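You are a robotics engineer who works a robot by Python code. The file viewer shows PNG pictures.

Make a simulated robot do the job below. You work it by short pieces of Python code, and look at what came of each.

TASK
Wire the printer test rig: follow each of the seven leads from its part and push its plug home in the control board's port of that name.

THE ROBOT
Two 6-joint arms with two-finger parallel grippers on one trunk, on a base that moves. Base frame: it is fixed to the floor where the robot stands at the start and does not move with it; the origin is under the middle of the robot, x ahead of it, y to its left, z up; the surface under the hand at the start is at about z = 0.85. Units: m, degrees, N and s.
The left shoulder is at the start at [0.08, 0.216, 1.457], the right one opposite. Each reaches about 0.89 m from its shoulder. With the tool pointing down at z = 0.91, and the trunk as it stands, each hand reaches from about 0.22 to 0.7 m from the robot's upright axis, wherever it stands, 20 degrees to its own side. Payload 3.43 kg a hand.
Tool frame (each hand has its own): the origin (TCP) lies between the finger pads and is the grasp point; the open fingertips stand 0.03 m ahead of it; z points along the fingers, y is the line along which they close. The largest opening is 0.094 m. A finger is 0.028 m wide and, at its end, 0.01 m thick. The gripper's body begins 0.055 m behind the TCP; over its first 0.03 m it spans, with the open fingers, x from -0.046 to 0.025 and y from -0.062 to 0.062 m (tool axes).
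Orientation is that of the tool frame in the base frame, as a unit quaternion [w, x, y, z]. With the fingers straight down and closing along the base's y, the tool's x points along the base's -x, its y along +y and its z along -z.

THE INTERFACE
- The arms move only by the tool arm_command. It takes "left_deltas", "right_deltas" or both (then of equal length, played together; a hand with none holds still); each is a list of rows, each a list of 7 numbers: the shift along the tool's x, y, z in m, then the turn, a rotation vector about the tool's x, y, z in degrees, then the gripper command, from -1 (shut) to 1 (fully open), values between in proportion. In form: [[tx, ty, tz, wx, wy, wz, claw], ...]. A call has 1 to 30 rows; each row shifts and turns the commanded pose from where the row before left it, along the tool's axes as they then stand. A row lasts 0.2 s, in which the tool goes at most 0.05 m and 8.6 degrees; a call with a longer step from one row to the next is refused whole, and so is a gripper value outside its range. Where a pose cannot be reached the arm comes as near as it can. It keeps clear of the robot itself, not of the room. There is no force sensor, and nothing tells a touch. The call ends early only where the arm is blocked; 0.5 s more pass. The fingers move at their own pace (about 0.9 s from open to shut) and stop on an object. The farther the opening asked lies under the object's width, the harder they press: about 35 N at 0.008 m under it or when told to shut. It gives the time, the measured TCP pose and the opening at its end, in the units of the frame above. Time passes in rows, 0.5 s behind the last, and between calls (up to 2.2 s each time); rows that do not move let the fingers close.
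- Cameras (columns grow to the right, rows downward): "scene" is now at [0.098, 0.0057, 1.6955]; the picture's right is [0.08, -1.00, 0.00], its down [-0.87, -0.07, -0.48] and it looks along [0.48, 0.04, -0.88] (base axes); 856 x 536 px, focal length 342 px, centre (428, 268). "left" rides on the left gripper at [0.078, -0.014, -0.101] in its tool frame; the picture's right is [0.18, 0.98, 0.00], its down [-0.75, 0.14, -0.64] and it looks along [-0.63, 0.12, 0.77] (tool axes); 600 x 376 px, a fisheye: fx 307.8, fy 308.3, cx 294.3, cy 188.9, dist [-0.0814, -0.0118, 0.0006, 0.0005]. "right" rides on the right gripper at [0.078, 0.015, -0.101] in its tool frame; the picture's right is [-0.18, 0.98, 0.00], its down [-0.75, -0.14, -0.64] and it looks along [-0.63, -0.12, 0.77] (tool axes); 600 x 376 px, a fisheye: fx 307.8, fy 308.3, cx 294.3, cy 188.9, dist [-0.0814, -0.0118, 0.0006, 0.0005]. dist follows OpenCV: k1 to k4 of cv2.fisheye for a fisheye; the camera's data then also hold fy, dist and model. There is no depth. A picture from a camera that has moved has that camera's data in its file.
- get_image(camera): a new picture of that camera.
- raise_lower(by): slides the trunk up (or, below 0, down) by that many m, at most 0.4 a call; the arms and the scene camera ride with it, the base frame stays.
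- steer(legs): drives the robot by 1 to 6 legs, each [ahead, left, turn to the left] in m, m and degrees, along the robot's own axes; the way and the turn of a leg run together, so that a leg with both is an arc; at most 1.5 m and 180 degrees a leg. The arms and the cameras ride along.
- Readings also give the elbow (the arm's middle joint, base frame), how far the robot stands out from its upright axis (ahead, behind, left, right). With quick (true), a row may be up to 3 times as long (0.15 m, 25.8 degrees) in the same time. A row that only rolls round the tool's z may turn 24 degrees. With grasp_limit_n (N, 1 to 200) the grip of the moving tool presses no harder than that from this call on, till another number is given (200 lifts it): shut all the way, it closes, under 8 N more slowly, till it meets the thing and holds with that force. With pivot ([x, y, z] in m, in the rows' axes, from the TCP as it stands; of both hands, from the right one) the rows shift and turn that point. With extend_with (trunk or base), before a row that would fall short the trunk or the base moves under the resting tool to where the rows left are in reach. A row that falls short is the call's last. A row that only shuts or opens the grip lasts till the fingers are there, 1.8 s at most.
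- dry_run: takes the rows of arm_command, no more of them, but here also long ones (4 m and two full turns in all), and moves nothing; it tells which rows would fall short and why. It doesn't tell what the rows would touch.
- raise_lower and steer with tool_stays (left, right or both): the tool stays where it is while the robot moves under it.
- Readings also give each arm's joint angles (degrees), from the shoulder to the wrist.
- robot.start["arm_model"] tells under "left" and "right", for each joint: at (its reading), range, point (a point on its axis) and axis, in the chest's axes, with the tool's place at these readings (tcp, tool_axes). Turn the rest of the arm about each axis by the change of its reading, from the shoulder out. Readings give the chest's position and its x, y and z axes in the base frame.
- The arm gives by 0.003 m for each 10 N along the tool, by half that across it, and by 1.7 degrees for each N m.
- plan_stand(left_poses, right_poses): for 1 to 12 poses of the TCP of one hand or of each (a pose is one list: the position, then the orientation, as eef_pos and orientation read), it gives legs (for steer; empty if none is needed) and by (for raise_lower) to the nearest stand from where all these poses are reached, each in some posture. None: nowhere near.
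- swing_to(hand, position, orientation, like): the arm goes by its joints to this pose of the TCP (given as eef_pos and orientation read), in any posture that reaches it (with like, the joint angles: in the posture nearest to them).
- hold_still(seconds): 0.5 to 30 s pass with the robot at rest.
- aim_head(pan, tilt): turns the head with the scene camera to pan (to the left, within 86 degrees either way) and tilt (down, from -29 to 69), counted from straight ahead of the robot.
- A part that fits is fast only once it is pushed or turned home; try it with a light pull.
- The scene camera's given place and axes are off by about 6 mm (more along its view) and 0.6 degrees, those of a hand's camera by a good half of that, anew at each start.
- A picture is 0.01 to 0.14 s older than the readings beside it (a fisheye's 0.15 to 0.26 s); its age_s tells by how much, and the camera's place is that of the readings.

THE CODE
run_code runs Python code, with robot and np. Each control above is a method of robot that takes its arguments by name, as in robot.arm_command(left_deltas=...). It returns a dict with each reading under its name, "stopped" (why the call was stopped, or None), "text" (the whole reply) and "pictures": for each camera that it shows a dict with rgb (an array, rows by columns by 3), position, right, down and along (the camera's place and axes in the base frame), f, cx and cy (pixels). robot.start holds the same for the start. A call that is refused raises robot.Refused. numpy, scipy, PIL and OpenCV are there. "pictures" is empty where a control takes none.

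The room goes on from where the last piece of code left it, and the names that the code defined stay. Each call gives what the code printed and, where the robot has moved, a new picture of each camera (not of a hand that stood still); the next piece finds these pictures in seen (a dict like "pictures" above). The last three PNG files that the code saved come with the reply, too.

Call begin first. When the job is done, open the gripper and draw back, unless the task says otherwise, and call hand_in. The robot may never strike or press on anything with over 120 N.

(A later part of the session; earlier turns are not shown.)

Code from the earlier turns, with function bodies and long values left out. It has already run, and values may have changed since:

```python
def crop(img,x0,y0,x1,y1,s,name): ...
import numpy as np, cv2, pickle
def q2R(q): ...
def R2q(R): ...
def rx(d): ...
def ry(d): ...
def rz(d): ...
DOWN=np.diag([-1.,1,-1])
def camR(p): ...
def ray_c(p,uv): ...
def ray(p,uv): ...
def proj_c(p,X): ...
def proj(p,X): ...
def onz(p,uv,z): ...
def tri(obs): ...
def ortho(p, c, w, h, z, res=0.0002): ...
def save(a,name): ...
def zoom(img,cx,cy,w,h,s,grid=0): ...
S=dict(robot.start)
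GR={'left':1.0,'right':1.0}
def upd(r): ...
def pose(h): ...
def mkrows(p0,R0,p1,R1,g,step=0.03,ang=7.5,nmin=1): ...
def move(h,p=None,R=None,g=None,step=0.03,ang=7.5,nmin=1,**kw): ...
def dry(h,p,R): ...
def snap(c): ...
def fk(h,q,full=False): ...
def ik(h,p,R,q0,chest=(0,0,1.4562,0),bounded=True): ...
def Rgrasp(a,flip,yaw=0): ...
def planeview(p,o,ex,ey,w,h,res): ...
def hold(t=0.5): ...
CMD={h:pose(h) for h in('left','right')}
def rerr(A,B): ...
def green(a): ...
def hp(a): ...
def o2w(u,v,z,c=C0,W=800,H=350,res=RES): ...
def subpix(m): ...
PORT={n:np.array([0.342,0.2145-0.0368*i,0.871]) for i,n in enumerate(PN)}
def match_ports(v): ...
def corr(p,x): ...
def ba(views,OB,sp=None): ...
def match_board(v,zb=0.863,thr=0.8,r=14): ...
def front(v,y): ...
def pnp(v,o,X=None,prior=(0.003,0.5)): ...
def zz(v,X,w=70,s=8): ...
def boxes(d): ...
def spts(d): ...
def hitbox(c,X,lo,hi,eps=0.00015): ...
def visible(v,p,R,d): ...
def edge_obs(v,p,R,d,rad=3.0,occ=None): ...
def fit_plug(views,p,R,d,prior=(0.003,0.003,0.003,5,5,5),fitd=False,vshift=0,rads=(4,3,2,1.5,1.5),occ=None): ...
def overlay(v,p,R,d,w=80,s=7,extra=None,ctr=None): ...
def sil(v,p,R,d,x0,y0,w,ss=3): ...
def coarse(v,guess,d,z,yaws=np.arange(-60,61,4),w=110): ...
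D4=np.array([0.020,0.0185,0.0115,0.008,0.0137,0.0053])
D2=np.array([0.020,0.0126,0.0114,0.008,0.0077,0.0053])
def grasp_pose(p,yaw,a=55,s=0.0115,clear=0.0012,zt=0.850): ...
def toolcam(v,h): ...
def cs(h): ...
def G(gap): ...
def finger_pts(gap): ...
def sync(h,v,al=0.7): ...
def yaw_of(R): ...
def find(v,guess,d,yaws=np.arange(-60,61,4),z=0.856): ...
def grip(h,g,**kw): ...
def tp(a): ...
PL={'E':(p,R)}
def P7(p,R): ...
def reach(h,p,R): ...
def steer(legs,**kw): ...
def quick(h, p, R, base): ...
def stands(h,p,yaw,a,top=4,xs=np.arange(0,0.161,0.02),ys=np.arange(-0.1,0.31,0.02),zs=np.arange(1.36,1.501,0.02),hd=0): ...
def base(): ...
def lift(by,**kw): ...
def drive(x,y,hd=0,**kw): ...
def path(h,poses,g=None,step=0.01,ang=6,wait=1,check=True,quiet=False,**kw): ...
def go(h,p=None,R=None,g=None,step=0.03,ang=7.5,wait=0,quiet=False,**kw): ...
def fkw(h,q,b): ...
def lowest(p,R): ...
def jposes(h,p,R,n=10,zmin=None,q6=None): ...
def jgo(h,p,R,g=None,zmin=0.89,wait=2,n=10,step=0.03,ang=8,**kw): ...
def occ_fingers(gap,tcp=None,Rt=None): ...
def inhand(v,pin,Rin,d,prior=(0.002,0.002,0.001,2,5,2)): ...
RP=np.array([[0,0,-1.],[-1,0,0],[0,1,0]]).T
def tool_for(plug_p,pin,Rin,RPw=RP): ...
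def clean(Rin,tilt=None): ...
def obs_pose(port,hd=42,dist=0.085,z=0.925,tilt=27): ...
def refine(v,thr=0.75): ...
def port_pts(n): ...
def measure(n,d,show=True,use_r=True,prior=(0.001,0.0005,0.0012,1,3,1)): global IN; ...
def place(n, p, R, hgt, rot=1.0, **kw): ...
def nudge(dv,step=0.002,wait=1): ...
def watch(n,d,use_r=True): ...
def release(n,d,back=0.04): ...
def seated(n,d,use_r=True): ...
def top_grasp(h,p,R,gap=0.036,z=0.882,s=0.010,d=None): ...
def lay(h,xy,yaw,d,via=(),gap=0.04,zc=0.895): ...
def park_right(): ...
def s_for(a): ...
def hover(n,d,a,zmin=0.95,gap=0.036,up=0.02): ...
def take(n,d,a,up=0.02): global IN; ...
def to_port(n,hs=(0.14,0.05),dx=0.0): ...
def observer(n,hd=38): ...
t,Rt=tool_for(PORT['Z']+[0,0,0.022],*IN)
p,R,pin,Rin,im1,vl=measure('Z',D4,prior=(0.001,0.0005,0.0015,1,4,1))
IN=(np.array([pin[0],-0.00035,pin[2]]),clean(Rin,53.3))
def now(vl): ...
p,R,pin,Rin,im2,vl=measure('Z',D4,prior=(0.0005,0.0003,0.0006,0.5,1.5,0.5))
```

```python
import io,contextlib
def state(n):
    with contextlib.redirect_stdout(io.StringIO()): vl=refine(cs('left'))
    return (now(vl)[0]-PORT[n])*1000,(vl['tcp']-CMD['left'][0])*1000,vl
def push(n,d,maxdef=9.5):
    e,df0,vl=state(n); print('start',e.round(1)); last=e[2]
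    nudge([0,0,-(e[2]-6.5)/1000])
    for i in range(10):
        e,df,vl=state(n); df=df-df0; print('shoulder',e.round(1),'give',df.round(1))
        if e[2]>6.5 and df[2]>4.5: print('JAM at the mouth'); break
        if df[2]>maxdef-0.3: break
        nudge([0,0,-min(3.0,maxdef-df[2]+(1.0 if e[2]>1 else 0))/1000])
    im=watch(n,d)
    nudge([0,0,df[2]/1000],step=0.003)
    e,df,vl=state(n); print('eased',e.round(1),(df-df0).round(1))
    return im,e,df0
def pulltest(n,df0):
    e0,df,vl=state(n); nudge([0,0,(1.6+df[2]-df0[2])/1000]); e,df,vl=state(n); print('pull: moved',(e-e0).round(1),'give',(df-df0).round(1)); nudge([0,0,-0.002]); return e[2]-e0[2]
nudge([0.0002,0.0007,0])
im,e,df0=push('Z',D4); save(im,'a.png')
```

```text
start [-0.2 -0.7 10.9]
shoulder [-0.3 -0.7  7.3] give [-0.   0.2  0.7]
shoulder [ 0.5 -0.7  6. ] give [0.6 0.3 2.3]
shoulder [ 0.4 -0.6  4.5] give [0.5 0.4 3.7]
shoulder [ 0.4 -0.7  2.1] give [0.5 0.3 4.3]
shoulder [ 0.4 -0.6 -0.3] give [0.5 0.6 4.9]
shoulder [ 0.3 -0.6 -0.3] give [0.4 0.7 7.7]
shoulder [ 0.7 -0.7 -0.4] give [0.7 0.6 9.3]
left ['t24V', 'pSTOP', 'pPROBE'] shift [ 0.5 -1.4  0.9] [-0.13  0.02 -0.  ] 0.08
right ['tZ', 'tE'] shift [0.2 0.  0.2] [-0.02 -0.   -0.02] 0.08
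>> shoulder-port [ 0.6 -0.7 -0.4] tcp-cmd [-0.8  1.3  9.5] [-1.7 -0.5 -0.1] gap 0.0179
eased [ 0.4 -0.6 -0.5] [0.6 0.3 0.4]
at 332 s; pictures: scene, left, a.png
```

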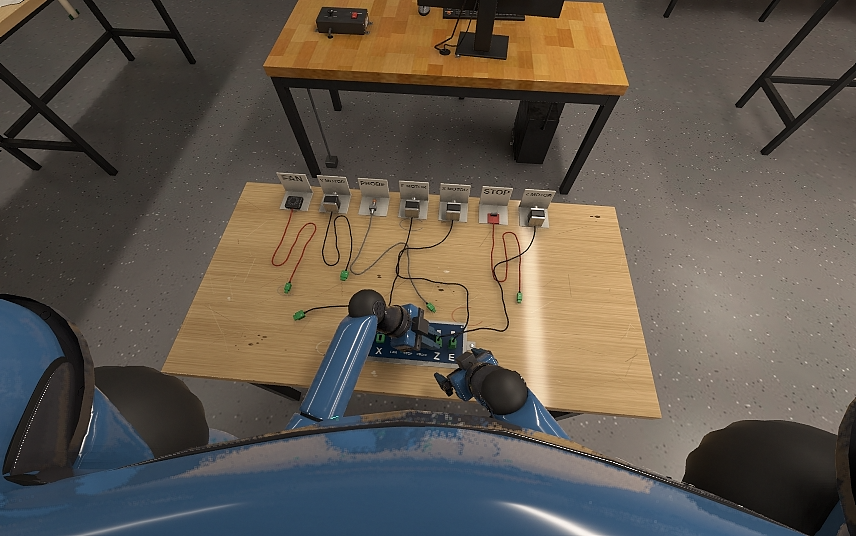

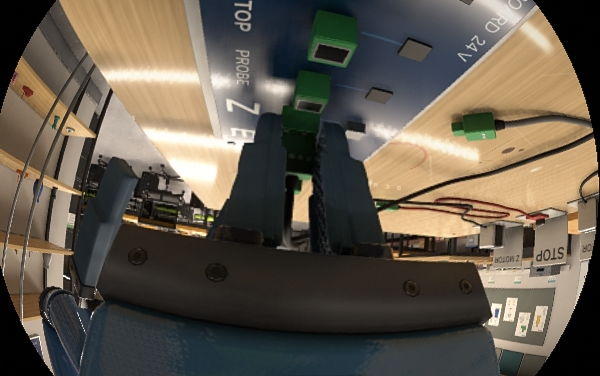

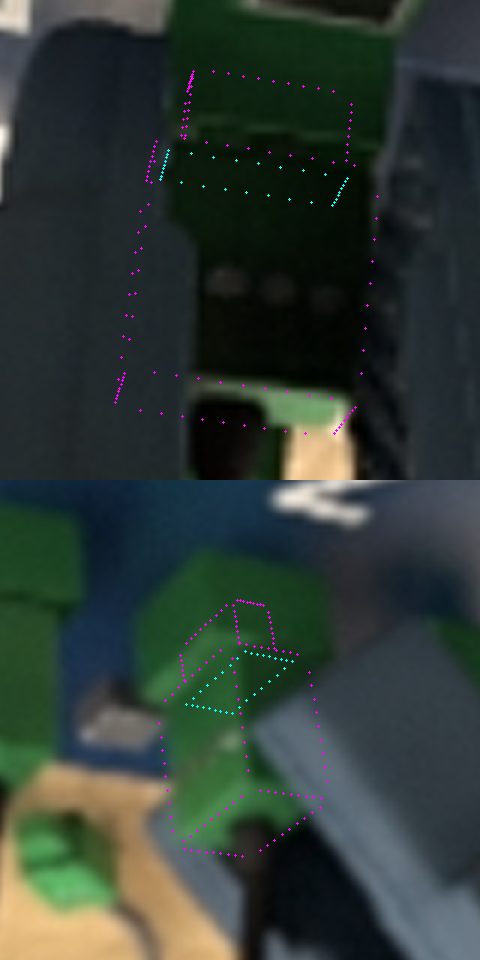

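```python
m=pulltest('Z',df0)
if m<0.6:
    release('Z',D4); save(seated('Z',D4),'a.png')
```

```text
pull: moved [ 0.  -0.   0.1] give [ 0.6  0.1 -1.4]
gap 0.0327
left [0.3432 0.0897 0.9344] err [-2.5  2.8 -0.2] [-0.34 -0.25  0.03] gap 0.0327 J [-7.0, -14.0, 0.0, 111.5, 36.7, -92.2, -80.2]
left ['tSTOP', 'tPROBE', 'tZ', 't24V', 'pSTOP', 'pPROBE'] shift [ 0.1 -0.8  0. ] [-0.03 -0.02  0.01] 0.13
right ['tZ', 'tE'] shift [-0.3  0.5  0.1] [0.   0.08 0.  ] 0.05
at 335 s; pictures: scene, left, a.png
```

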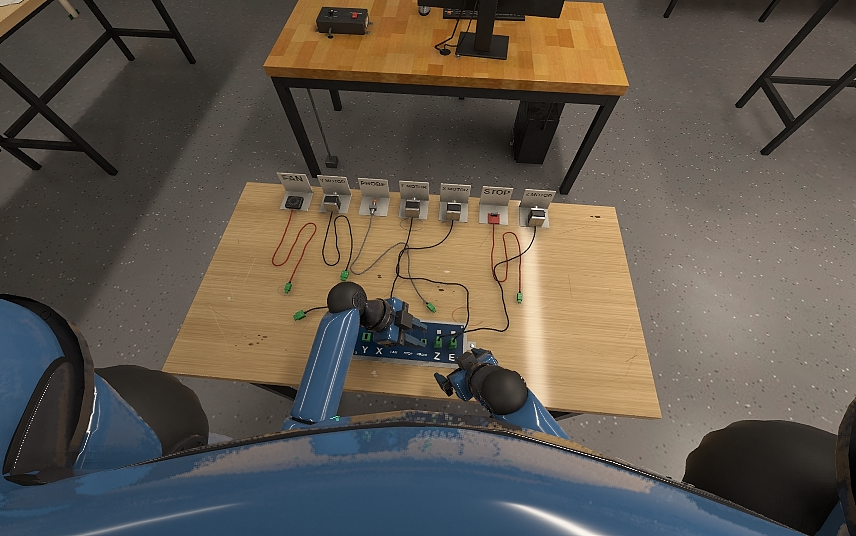

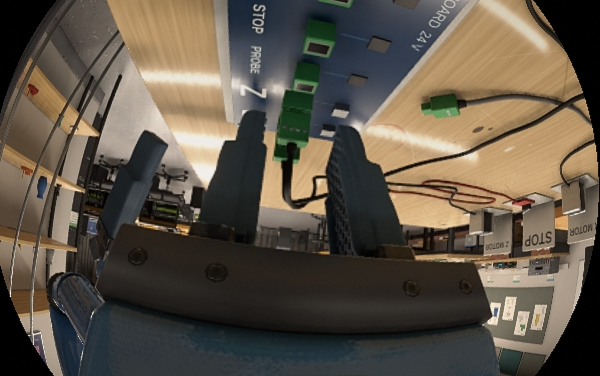

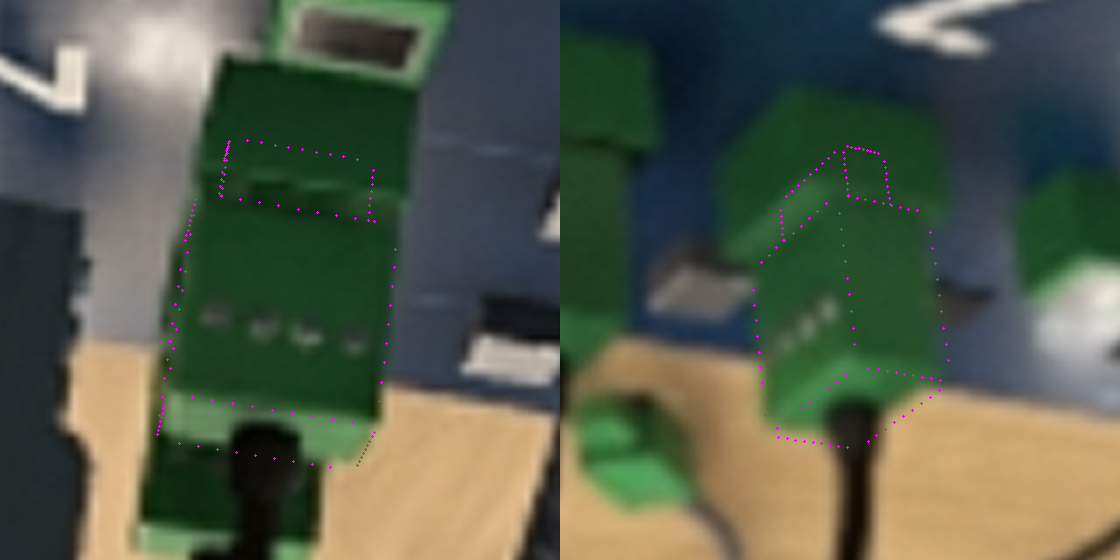

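```python
path('right',[([0.27,-0.07,0.935],CMD['right'][1]),([0.31,-0.14,0.96],CMD['right'][1])],step=0.03)
p,R=PL['PROBE']; gp,gR=grasp_pose(p,yaw_of(R),55)
print(quick('left',gp,gR,base()),quick('left',gp+[0,0,0.02],gR,base()))
go('left',[0.42,0.15,0.96],rz(-60)@ry(-15)@DOWN,quiet=True)
jgo('left',[0.48,0.12,0.94],rz(45)@ry(15)@DOWN,zmin=0.905)
save(hover('PROBE',D2,55,0.885,gap=0.03),'a.png')
```

```text
right [ 0.3099 -0.1366  0.9604] err [-0.1  3.4  0.4] [ 0.2  -0.45 -0.19] gap 0.0937 J [3.3, -32.9, 0.0, 132.1, 17.8, -78.3, -41.2]
(np.float64(20.55353370420727), np.float64(101.66567784615997)) (np.float64(30.714801638936567), np.float64(106.61116450265197))
q1 [ -12.   15.    0.   86.   13. -109.   60.] lowest [0.921 0.915 0.911 0.908 0.907 0.905 0.905 0.905 0.905 0.907]
left [0.4789 0.1223 0.9412] err [-1.1  2.3  1.2] [-0.05 -0.22 -0.02] gap 0.0327 J [-11.3, 14.6, 0.0, 86.7, 13.1, -109.3, 59.4]
q1 [  -6.   29.    0.   43.   43. -106.   52.] lowest [0.9   0.894 0.888 0.885 0.885 0.885 0.885 0.885 0.885 0.885 0.885 0.885 0.885 0.871]
left [0.4533 0.0727 0.8987] err [-2.8  2.2 -1. ] [ 0.17 -0.17  0.12] gap 0.0301 J [-6.0, 27.3, 0.0, 45.4, 43.1, -107.2, 53.0]
tcp-cmd [-3.387   2.2228 -0.2967]
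plug [0.4384 0.0512 0.856 ] yaw 48.0 fit (0.23, 95) sil 0.21
at 346 s; pictures: scene, right, left, a.png
```

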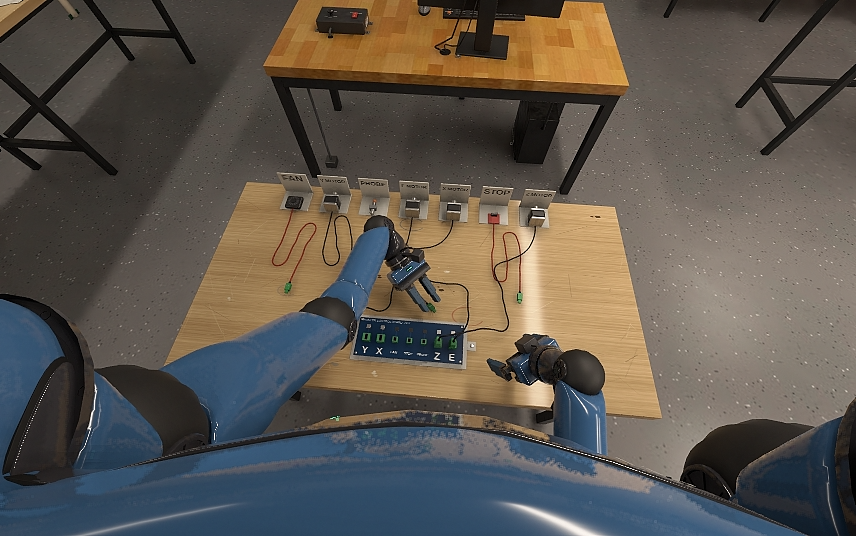

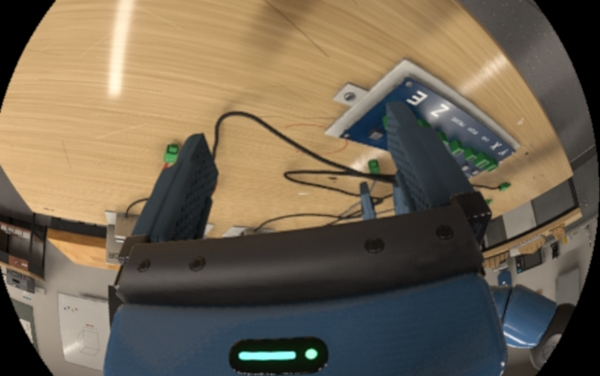

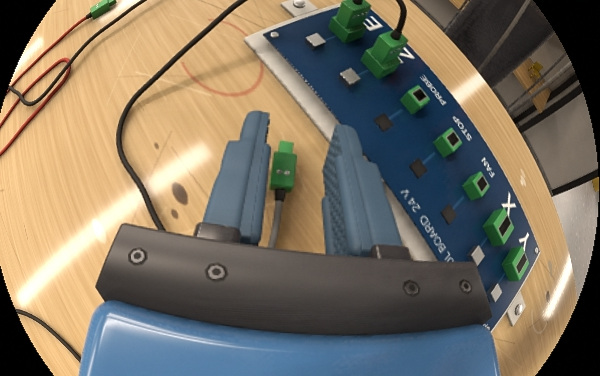

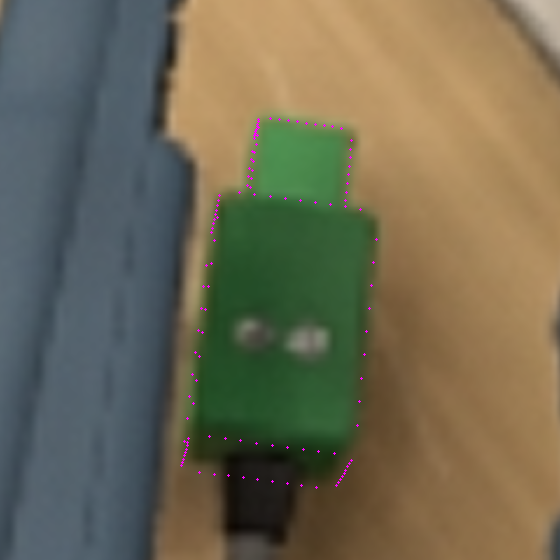

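```python
v=cs('left'); print(S['time'],S['left_eef_pos'],S['left_finger_gap'],S['left_joint angles'],S['right_eef_pos'],base())
print('tcp-cmd',(v['tcp']-CMD['left'][0])*1000, GR)
p,R=find(v,PL['PROBE'][0],D2,np.arange(28,70,4))
save(v['rgb'],'a.png')
```

```text
345.9 [0.4533, 0.0727, 0.8987] 0.0301 [-6.0, 27.3, 0.0, 45.4, 43.1, -107.2, 53.0] [0.31, -0.1363, 0.9601] (-0.0009, 0.0287, 1.4536, np.float64(0.35522928135657533))
tcp-cmd [-0.3387  0.2223 -0.0297] {'left': -0.3637327677624602, 'right': 1}
plug [0.4384 0.0512 0.856 ] yaw 47.9 fit (0.24, 95) sil 0.22
at 346 s; pictures: a.png
```

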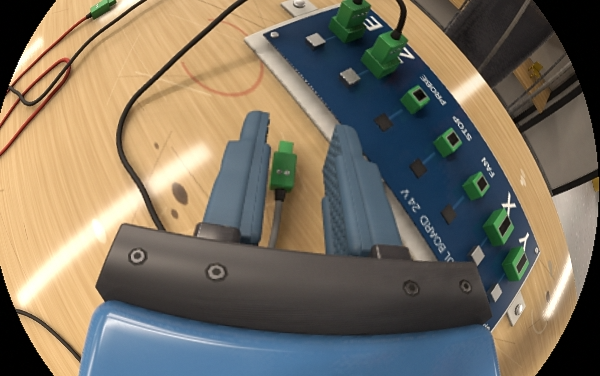

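```python
save(take('PROBE',D2,55),'a.png')
```

```text
left [0.459  0.0726 0.8809] err [1.8 0.6 1.2] [-0.32  0.07  0.11] gap 0.0301 J [-5.7, 32.4, 0.0, 32.2, 42.3, -101.4, 47.6]
plug [0.4385 0.0507 0.856 ] yaw 47.7 fit (0.47, 102) sil 0.24
in hand before [-3.9589  0.7428 39.1346] wanted [-3.3312 -0.     36.5101]
gap 0.0118
left [0.4599 0.0732 0.9009] err [2.7 1.2 1.2] [-0.36  0.16  0.08] gap 0.0118 J [-5.7, 29.1, 0.0, 42.0, 43.3, -106.3, 52.1]
in hand [-3.9 -0.1 39.7] nose dir [0.608 0.034 0.793] tilt 52.5 w [ 0.012 -0.999  0.034] (0.14, 41)
at 350 s; pictures: scene, left, a.png
```

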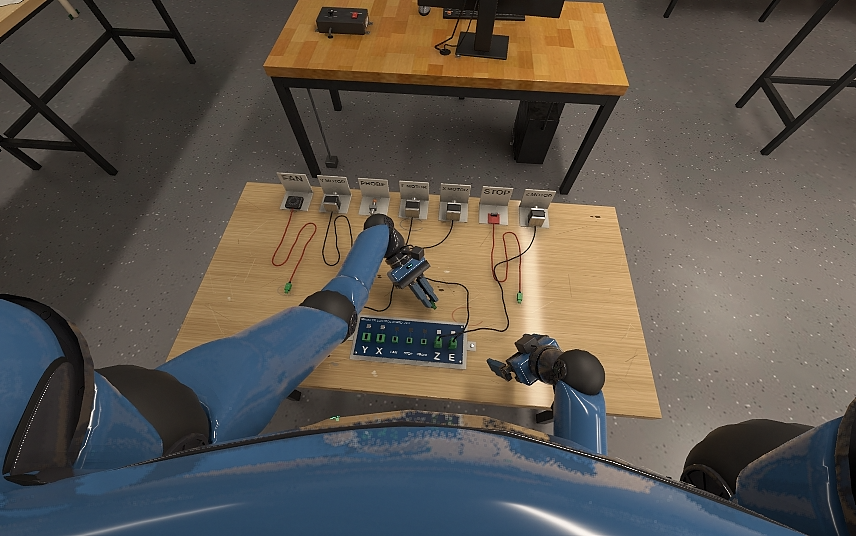

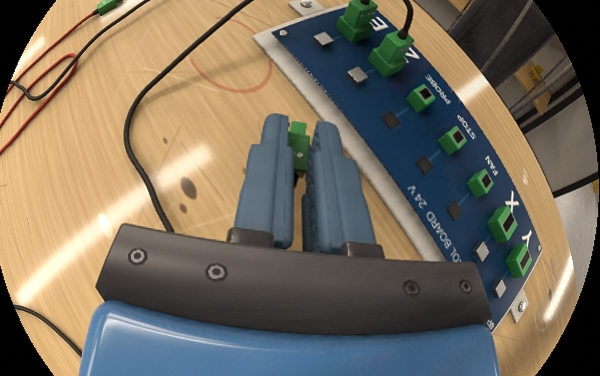

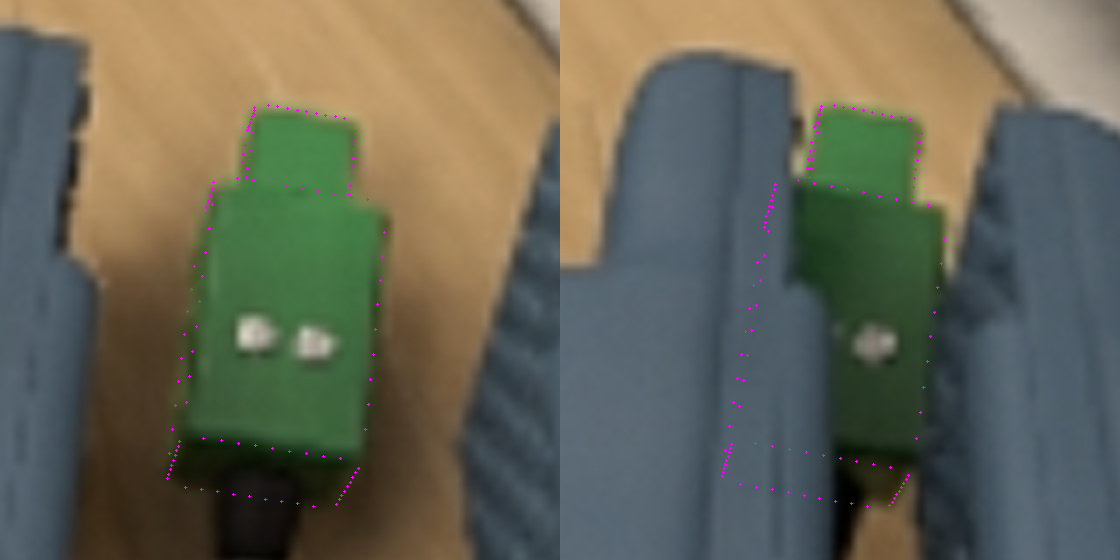

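```python
def obs_pose(port,hd=33,dist=0.10,z=0.925,tilt=29):
    return np.array([port[0]-dist*np.cos(np.radians(hd)),port[1]-dist*np.sin(np.radians(hd))-0.005,z]),rz(hd)@ry(-tilt)@DOWN
def observer(n,**kw):
    op,oR=obs_pose(PORT[n],**kw)
    if CMD['right'][0][1]<-0.22: go('right',[0.40,-0.26,0.98],rz(35)@ry(-20)@DOWN,g=1,quiet=True)
    path('right',[([0.30,-0.13,0.955],oR),([op[0],min(op[1],-0.07),op[2]+0.005],oR),(op,oR)],g=G(0.075),step=0.03,wait=2)
jgo('left',[0.47,0.12,0.945],rz(30)@ry(5)@DOWN,zmin=0.895)
t,Rt=tool_for(PORT['PROBE']+[0.05,0.05,0.06],*IN); jgo('left',t,Rt,zmin=0.915)
t,Rt=tool_for(PORT['PROBE']+[0,0.003,0.04],*IN); go('left',t,Rt,step=0.02,wait=1)
observer('PROBE')
t,Rt=tool_for(PORT['PROBE']+[0,0,0.022],*IN); go('left',t,Rt,step=0.01,wait=2)
p,R,pin,Rin,im1,vl=measure('PROBE',D2,prior=(0.001,0.0005,0.0015,1,4,1)); save(im1,'a.png')
```

```text
q1 [ -16.   11.    0.   93.    4. -108.   47.] lowest [0.895 0.895 0.895 0.895 0.895 0.895 0.895 0.895 0.9   0.914]
left [0.4711 0.1205 0.9447] err [ 1.1  0.5 -0.3] [-0.25  0.15 -0.17] gap 0.0118 J [-15.9, 11.4, 0.0, 93.2, 4.0, -108.2, 46.5]
q1 [   2.   -6.    0.  111.   36. -104.  -83.] lowest [0.915 0.915 0.915 0.915 0.915 0.915 0.915 0.917 0.924 0.934]
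left [0.3959 0.1416 0.9687] err [ 2.1 -1.6  1.6] [-0.4   0.13 -0.13] gap 0.0118 J [2.5, -5.4, 0.0, 110.5, 36.1, -104.0, -83.6]
left [0.3477 0.0961 0.9497] err [ 3.9 -0.1  2.6] [-0.32  0.21 -0.15] gap 0.0118 J [-6.9, -13.2, 0.0, 114.4, 34.8, -95.6, -78.3]
right [0.2579 0.0112 0.9268] err [-1.9  3.2  1.8] [-0.19 -0.17 -0.05] gap 0.0747 J [-56.6, -29.7, 0.0, 123.5, -12.6, -67.5, 26.2]
left [0.3463 0.093  0.9311] err [ 2.5 -0.2  2. ] [-0.4   0.13 -0.13] gap 0.0118 J [-7.6, -13.4, 0.0, 111.2, 34.6, -92.4, -79.6]
left ['tSTOP', 'tPROBE', 'tE', 't24V', 'pSTOP', 'pPROBE'] shift [ 0.5 -0.9 -0.1] [-0.05  0.01 -0.04] 0.17
right ['tY', 'tPROBE', 'tZ', 'tE'] shift [ 0.6 -0.1 -0.5] [ 0.05 -0.09 -0.07] 0.1
shoulder-port [ 3.3 -1.2 24.4] tip-port [ 3.2 -1.2 16.4] rot [ 0.1  0.6 -0.2] (0.19, 55) in hand [-3.7 -0.2 39.5] 55.0 tcp-cmd [ 3.4 -1.2  2.1]
at 362 s; pictures: scene, right, left, a.png
```

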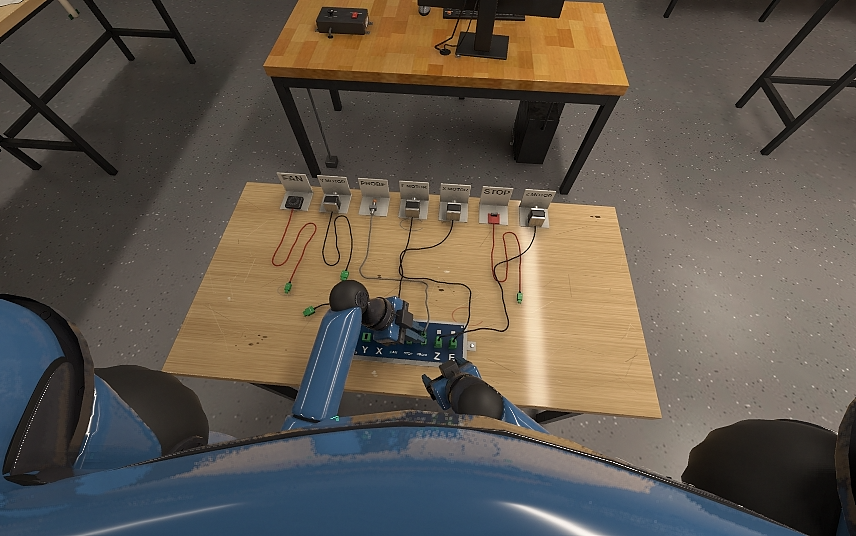

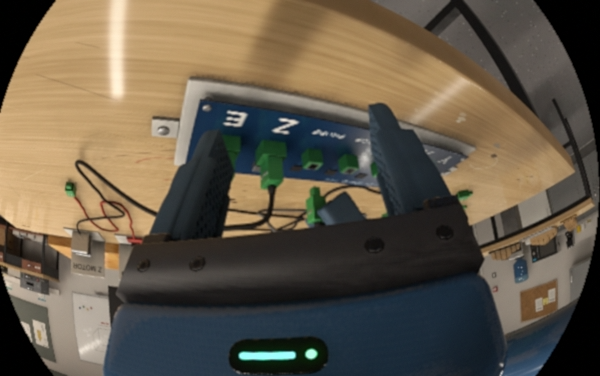

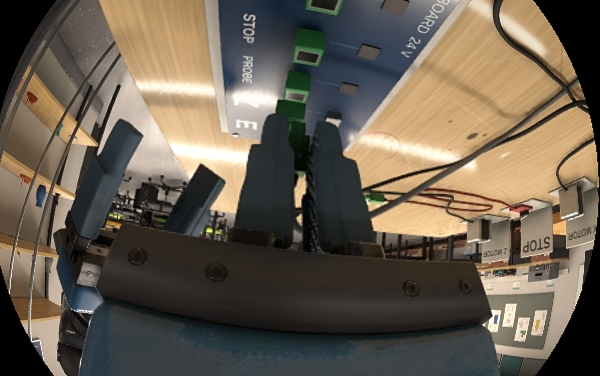

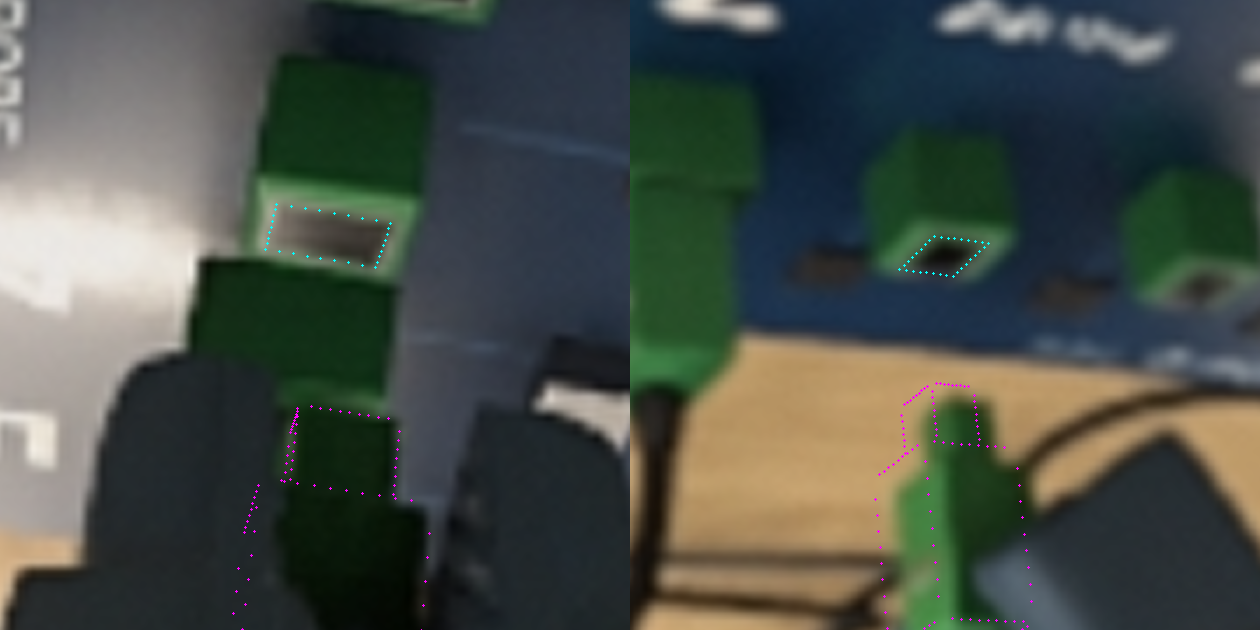

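```python
def measure2(n,d):
    vl=refine(cs('left')); vr=refine(cs('right')); vs=[vl,vr]
    pw,Rw=now(vl); los=pw-vl['position']; los/=np.linalg.norm(los); occ=occ_fingers(d[1],vl['tcp'],vl['Rt']); best=None
    for k in np.arange(-0.0045,0.0031,0.0015):
        p,R,_,_,q=fit_plug(vs,pw+k*los,Rw,d,prior=(0.001,0.0005,0.002,1,3,1),rads=(2.5,2,1.5,1.5),occ=occ)
        ids,uv,nr=edge_obs(vr,p,R,d,1.5,occ); r=((proj(vr,spts(d)[ids]@R.T+p)-uv)*nr).sum(1); sc=np.exp(-0.5*(r/0.5)**2).sum()
        print(round(k*1000,1),round(sc,1),q,(vl['Rt'].T@(p-vl['tcp'])*1000).round(1))
        if best is None or sc>best[0]: best=(sc,p,R)
    _,p,R=best; pin=vl['Rt'].T@(p-vl['tcp']); Rin=vl['Rt'].T@R
    print('shoulder-port',((p-PORT[n])*1000).round(1),'rot',rerr(RP,R).round(1),'in hand',(pin*1000).round(1),round(np.degrees(np.arctan2(Rin[2,0],Rin[0,0])),1))
    return p,R,pin,Rin,np.hstack([overlay(x,p,R,d,90,7,port_pts(n),PORT[n]+[0,0,0.012]) for x in vs]),vl
p,R,pin,Rin,im1,vl=measure2('PROBE',D2); save(im1,'a.png')
```

```text
left ['tSTOP', 'tPROBE', 'tE', 't24V', 'pSTOP', 'pPROBE'] shift [ 0.5 -0.9 -0.1] [-0.05  0.01 -0.04] 0.17
right ['tY', 'tPROBE', 'tZ', 'tE'] shift [ 0.6 -0.1 -0.5] [ 0.05 -0.09 -0.07] 0.1
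-4.5 65.3 (0.28, 112) [-2.6 -0.3 37.2]
-3.0 65.1 (0.28, 113) [-2.6 -0.3 37.2]
-1.5 65.0 (0.28, 113) [-2.6 -0.3 37.2]
0.0 21.2 (0.24, 60) [-3.9 -0.1 39.7]
1.5 23.5 (0.24, 64) [-4.  -0.1 39.9]
3.0 22.5 (0.41, 69) [-6.   0.3 42.5]
shoulder-port [ 3.2  1.  25.7] rot [-1.5  1.4  1. ] in hand [-2.6 -0.3 37.2] 56.6
at 362 s; pictures: a.png
```

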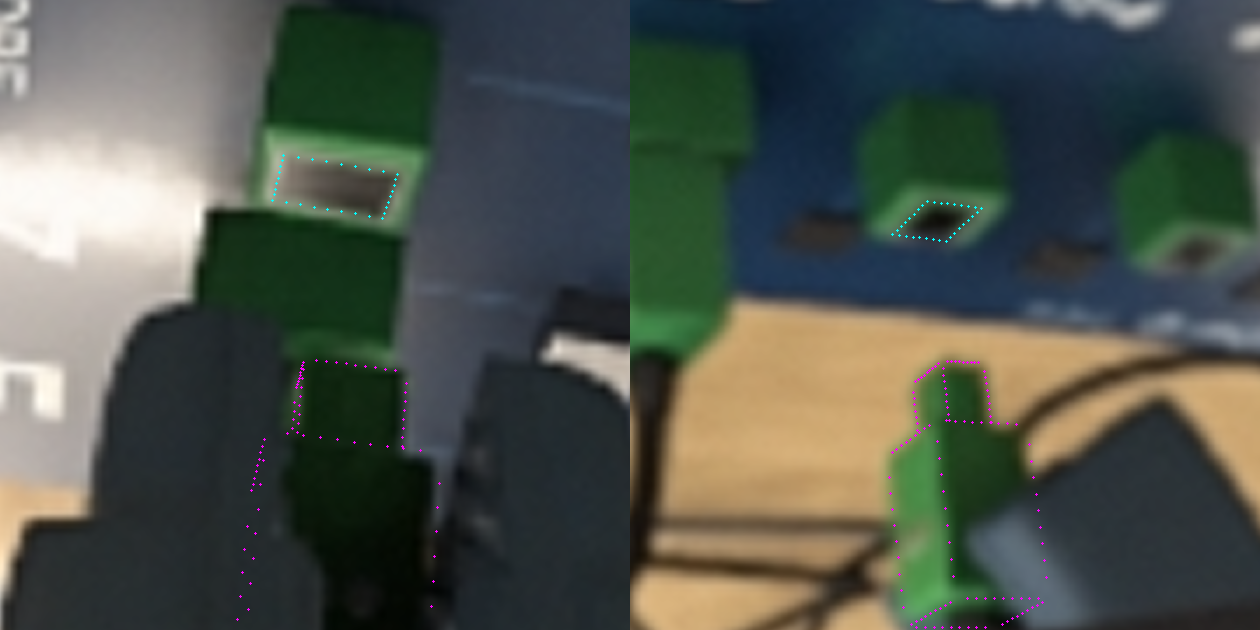

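```python
IN=(pin,clean(Rin,56.0))
def centre(n,d,vl):
    place(n,*now(vl),0.0115)
    for i in range(3):
        e,df,vl=state(n); print('shoulder-port',e.round(1))
        if np.abs(e[:2]).max()<0.5: break
        nudge([-e[0]/1000,-e[1]/1000,0],wait=2)
    p,R,pin,Rin,im2,vl=measure(n,d,prior=(0.0005,0.0003,0.0006,0.5,1.5,0.5)); return im2
save(centre('PROBE',D2,vl),'a.png')
```

```text
left [0.3429 0.0918 0.9163] err [2.4 0.1 1. ] [-0.28  0.25 -0.05] gap 0.0118 J [-8.5, -13.9, 0.0, 109.4, 33.5, -90.3, -80.1]
shoulder-port [-1.1  0.6 10.6]
shoulder-port [-0.  -0.3 10.4]
left ['tSTOP', 'tPROBE', 'tZ', 'tBOARD', 't24V', 'pFAN', 'pSTOP'] shift [ 0.1 -0.8  0. ] [-0.01 -0.02 -0.02] 0.09
right ['tY', 'tPROBE', 'tZ', 'tE'] shift [ 0.6 -0.1 -0.5] [ 0.05 -0.08 -0.07] 0.1
shoulder-port [-0.2 -0.3 10.2] tip-port [-0.3 -0.3  2.2] rot [-0.   0.5  0. ] (0.31, 79) in hand [-2.5 -0.5 37.3] 56.1 tcp-cmd [ 2.4 -1.1  1. ]
at 364 s; pictures: scene, left, a.png
```

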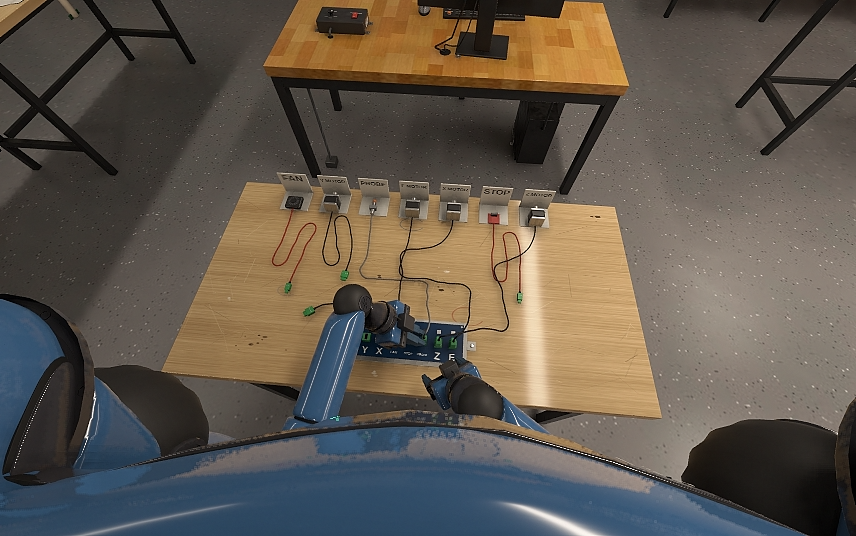

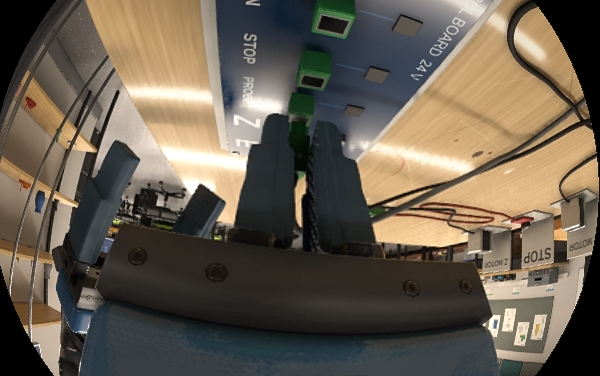

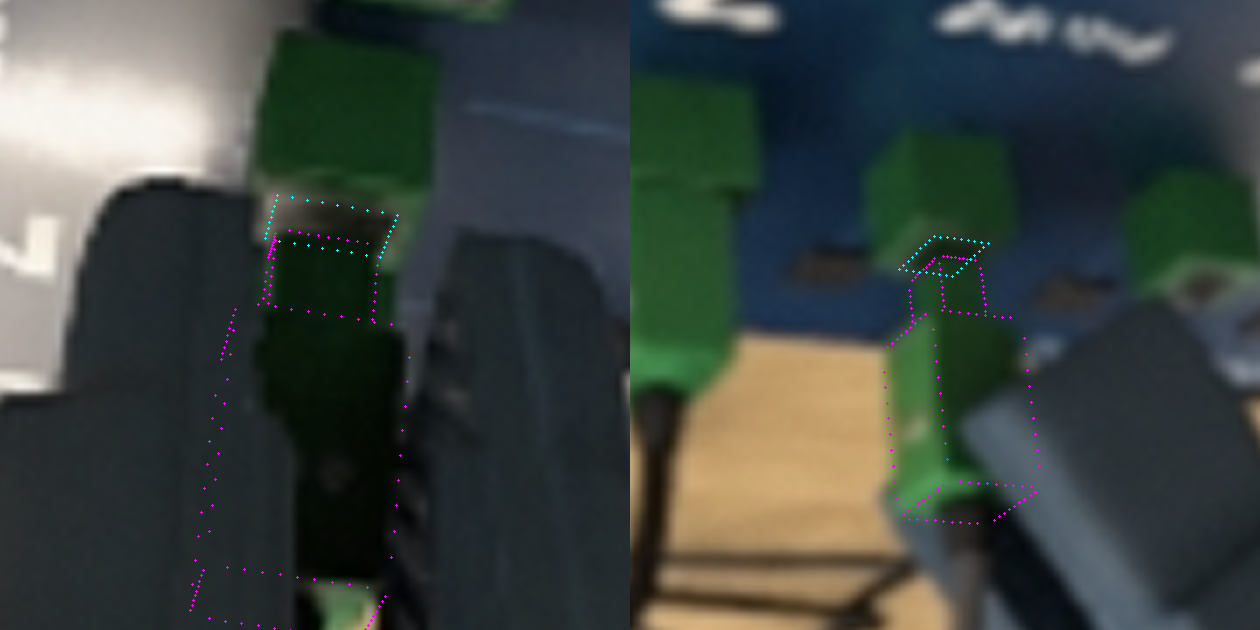

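```python
def finish(n,d,maxdef=9.0):
    im,e,df0=push(n,d,maxdef); save(im,'a.png')
    if e[2]>0.5: print('NOT HOME'); return
    if pulltest(n,df0)>0.6: print('CAME UP'); return
    release(n,d); save(seated(n,d),'b.png')
finish('PROBE',D2,8.0)
```

```text
start [-0.  -0.3 10.3]
shoulder [0.1 0.  8.6] give [0.1 0.4 2.1]
shoulder [0.1 0.  6.1] give [0.1 0.5 2.5]
shoulder [0.1 0.  4.9] give [0.1 0.6 4.2]
shoulder [0.1 0.1 2.5] give [0.1 0.6 4.9]
shoulder [0.1 0.1 0.1] give [0.1 0.7 5.5]
shoulder [ 0.   0.2 -0. ] give [0.  1.  7.7]
left ['tSTOP', 'tZ', 'tBOARD', 't24V', 'pFAN'] shift [-0.2 -1.   0.4] [ 0.03 -0.07 -0.01] 0.09
right ['tZ', 'tE'] shift [ 0.2 -0.1  0.2] [-0.03 -0.02 -0.03] 0.06
>> shoulder-port [ 0.   0.2 -0. ] tcp-cmd [ 2.5 -0.1  8.7] [-1.1  0.1 -0.4] gap 0.0118
eased [ 0.1  0.2 -0.1] [0.2 0.6 0.2]
pull: moved [-0.  -0.   0.1] give [ 0.2  0.3 -1.4]
gap 0.0268
left [0.3437 0.1233 0.9385] err [2.1 0.1 0.8] [-0.2  -0.08 -0.29] gap 0.0268 J [-1.8, -14.2, 0.0, 113.7, 34.1, -97.0, -83.8]
left ['tFAN', 'tSTOP', 'tPROBE', 'tBOARD', 't24V', 'pFAN', 'pSTOP'] shift [ 0.2 -0.2  0.4] [-0.04 -0.01 -0.02] 0.08
right ['tY', 'tZ', 'tE'] shift [ 0.9  0.4 -0.2] [ 0.01 -0.08 -0.13] 0.1
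at 373 s; pictures: scene, left, a.png, b.png
```

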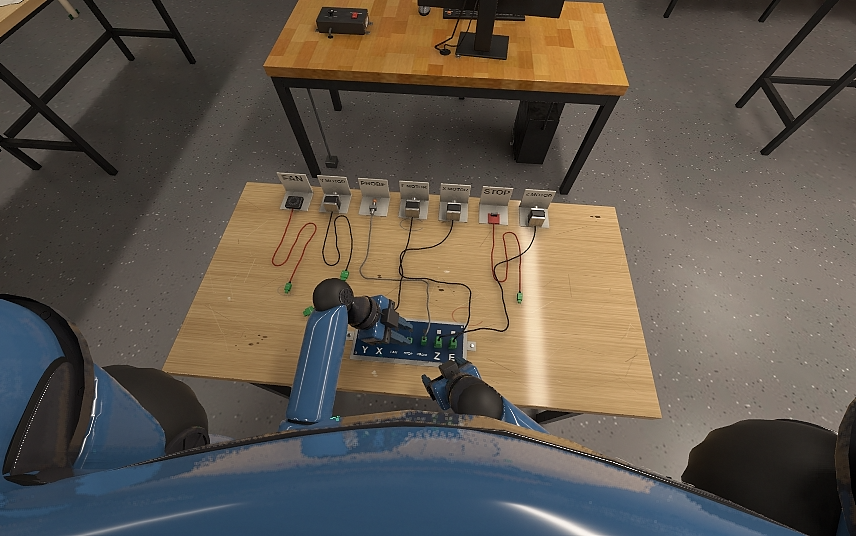

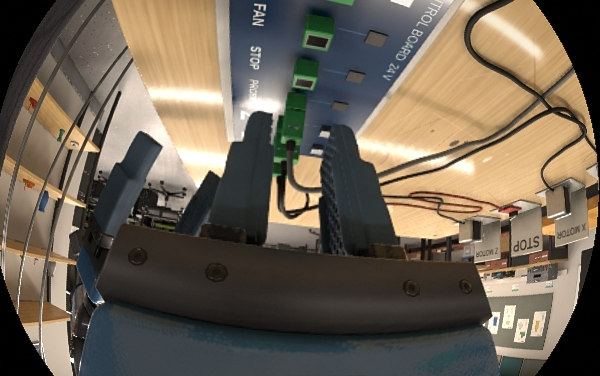

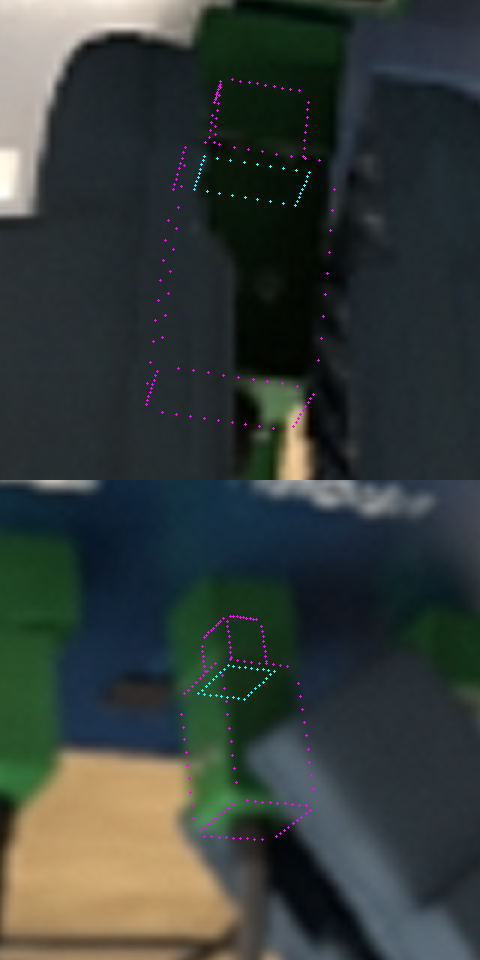

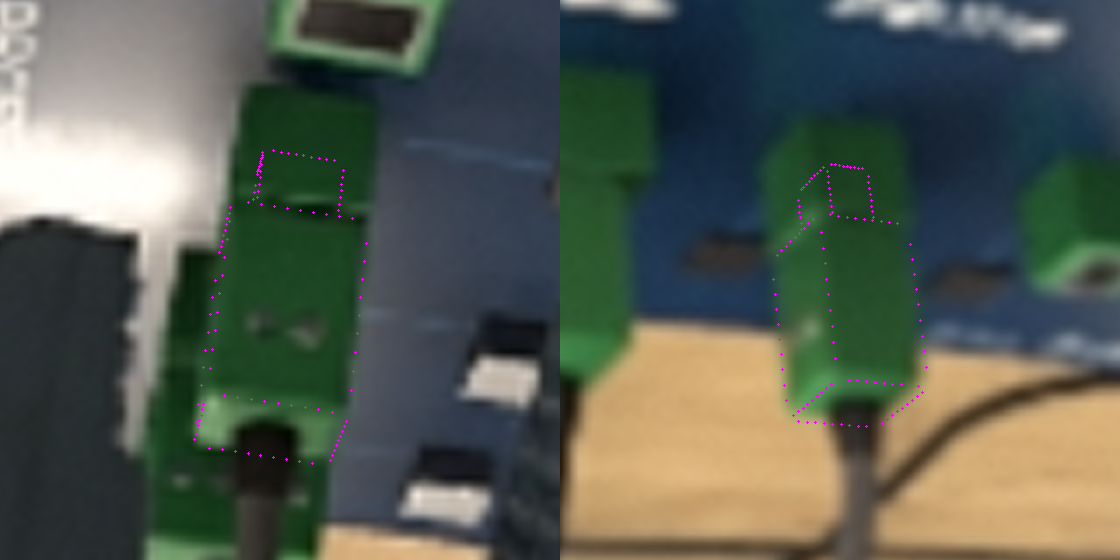

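```python
def obs_out():
    c,Rr=CMD['right']; path('right',[([c[0]-0.005,c[1]-0.02,0.94],Rr),([0.265,-0.08,0.955],Rr),([0.30,-0.14,0.97],Rr),([0.38,-0.25,0.985],rz(25)@ry(-15)@DOWN)],step=0.03)
obs_out()
go('left',[0.40,0.25,0.99],rz(-50)@ry(-25)@DOWN,quiet=True)
go('right',[0.49,-0.20,0.975],DOWN,g=G(0.032),quiet=True)
go('right',[0.495,-0.18,0.93],DOWN,wait=2)
v=cs('right'); sync('right',v,0.9); PL['STOP']=find(v,(0.484,-0.177),D2)
save(overlay(v,*PL['STOP'],D2),'a.png')
sc=snap('scene'); save(ortho(sc,(0.52,0.1),1.0,0.55,0.852,0.0007),'b.png')
```

```text
right [ 0.3768 -0.2461  0.988 ] err [-3.2  3.9  3. ] [-0.18 -0.34 -0.11] gap 0.0747 J [18.6, -12.7, 0.0, 126.2, 10.4, -102.1, -39.9]
right [ 0.4935 -0.1778  0.9311] err [-1.5  2.2  1.1] [-0.34 -0.11 -0.11] gap 0.0321 J [-0.9, 9.3, 0.0, 93.6, -0.3, -102.6, 1.4]
plug [ 0.4856 -0.1782  0.856 ] yaw -4.8 fit (0.27, 152) sil 0.13
at 381 s; pictures: scene, right, left, a.png, b.png
```

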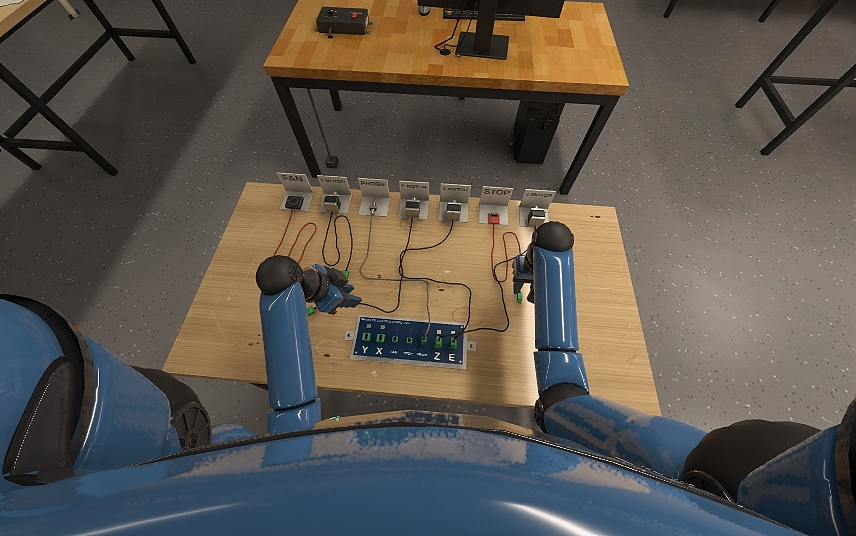

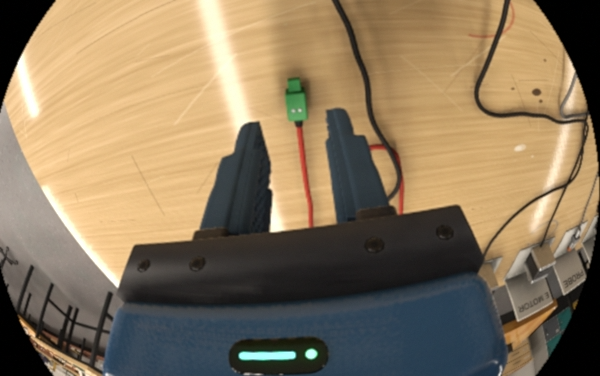

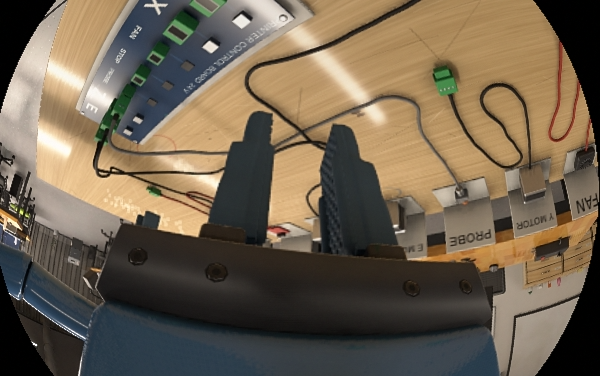

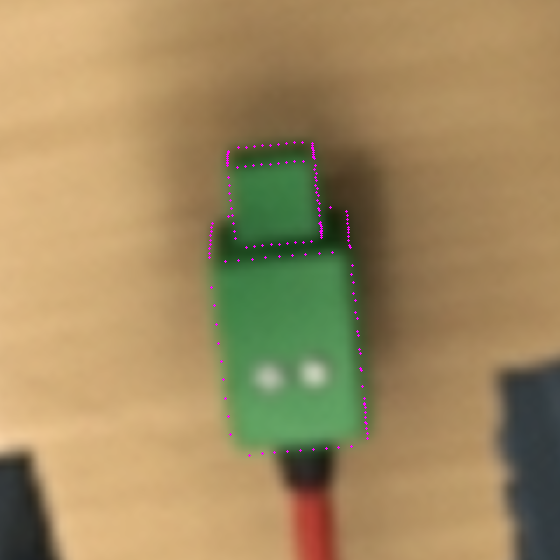

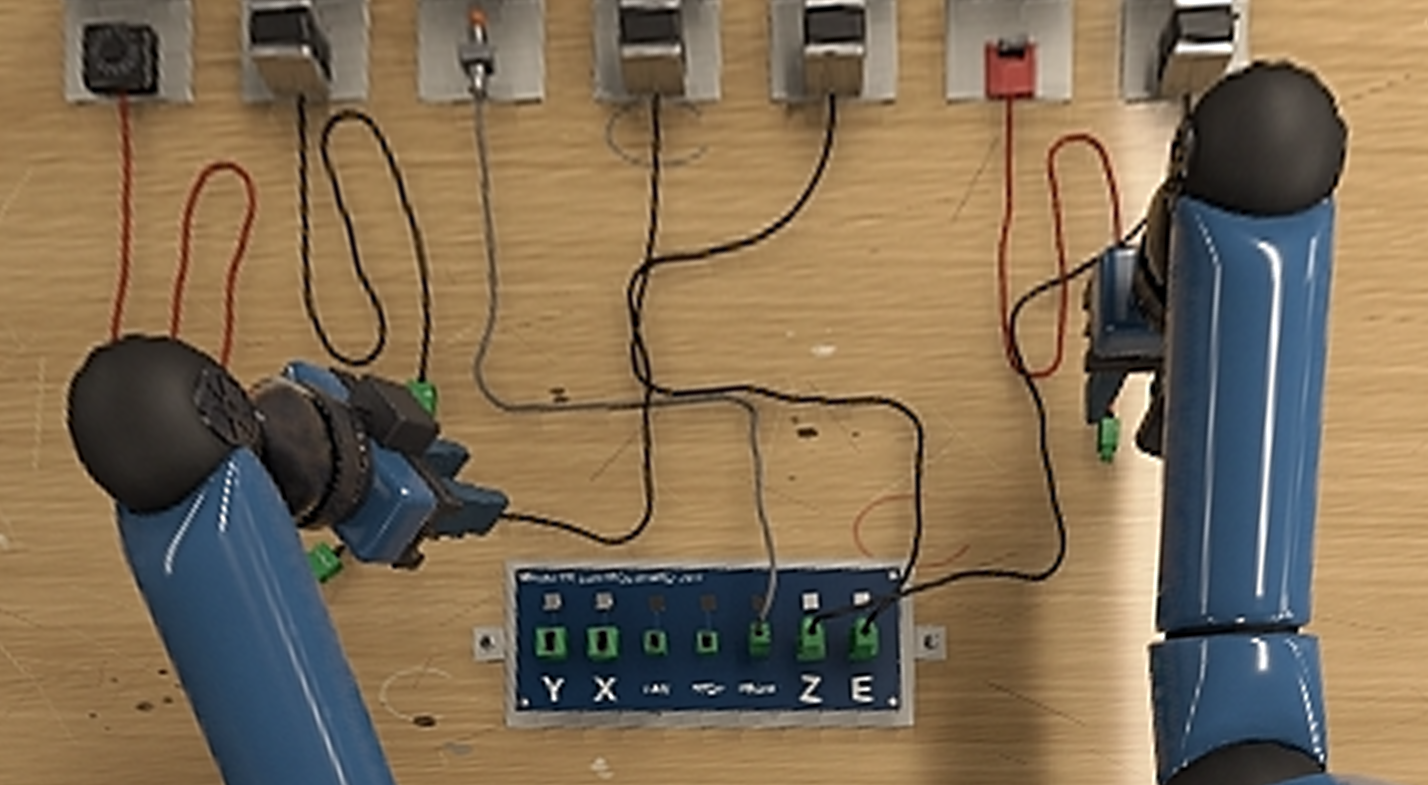

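```python
top_grasp('right',*PL['STOP'],gap=0.030,d=D2)
p,R,im=lay('right',(0.335,-0.26),20,D2,via=[(0.42,-0.21,15)]); PL['STOP']=(p,R); save(im,'a.png')
for xs in([0.04],[0.08],[0.11]): print(stands('left',p,yaw_of(R),53,2,xs=xs,ys=[-0.04,-0.02,0.0],zs=np.arange(1.34,1.501,0.01)).round(2))
```

```text
plug [ 0.4851 -0.1782  0.856 ] yaw -3.8 fit (0.36, 147) sil 0.16
right [ 0.4939 -0.1789  0.8833] err [-1.2  0.   1.3] [ 0.23 -0.12  0.03] gap 0.0301 J [-0.7, 9.2, 0.0, 85.0, 0.2, -94.1, 4.9]
gap 0.0119
gap 0.0396
right [ 0.3349 -0.258   0.9207] err [-0.1  2.   0.7] [ 0.13 -0.09 -0.19] gap 0.0396 J [16.4, -14.3, 0.0, 116.8, 0.1, -102.5, -35.9]
plug [ 0.3262 -0.262   0.856 ] yaw 15.2 fit (0.31, 142) sil 0.09
[[  8.07   0.04  -0.04   1.37  30.07 106.06 109.42]
 [  7.25   0.04  -0.02   1.35  29.25 106.19 109.44]]
[[ 11.43   0.08  -0.04   1.39  36.6  104.31 107.38]
 [ 11.24   0.08  -0.04   1.4   33.24 102.6  105.89]]
[[ 15.77   0.11  -0.04   1.41  38.33 101.44 104.48]
 [ 15.28   0.11  -0.02   1.39  38.31 101.89 104.82]]
at 390 s; pictures: scene, right, a.png
```

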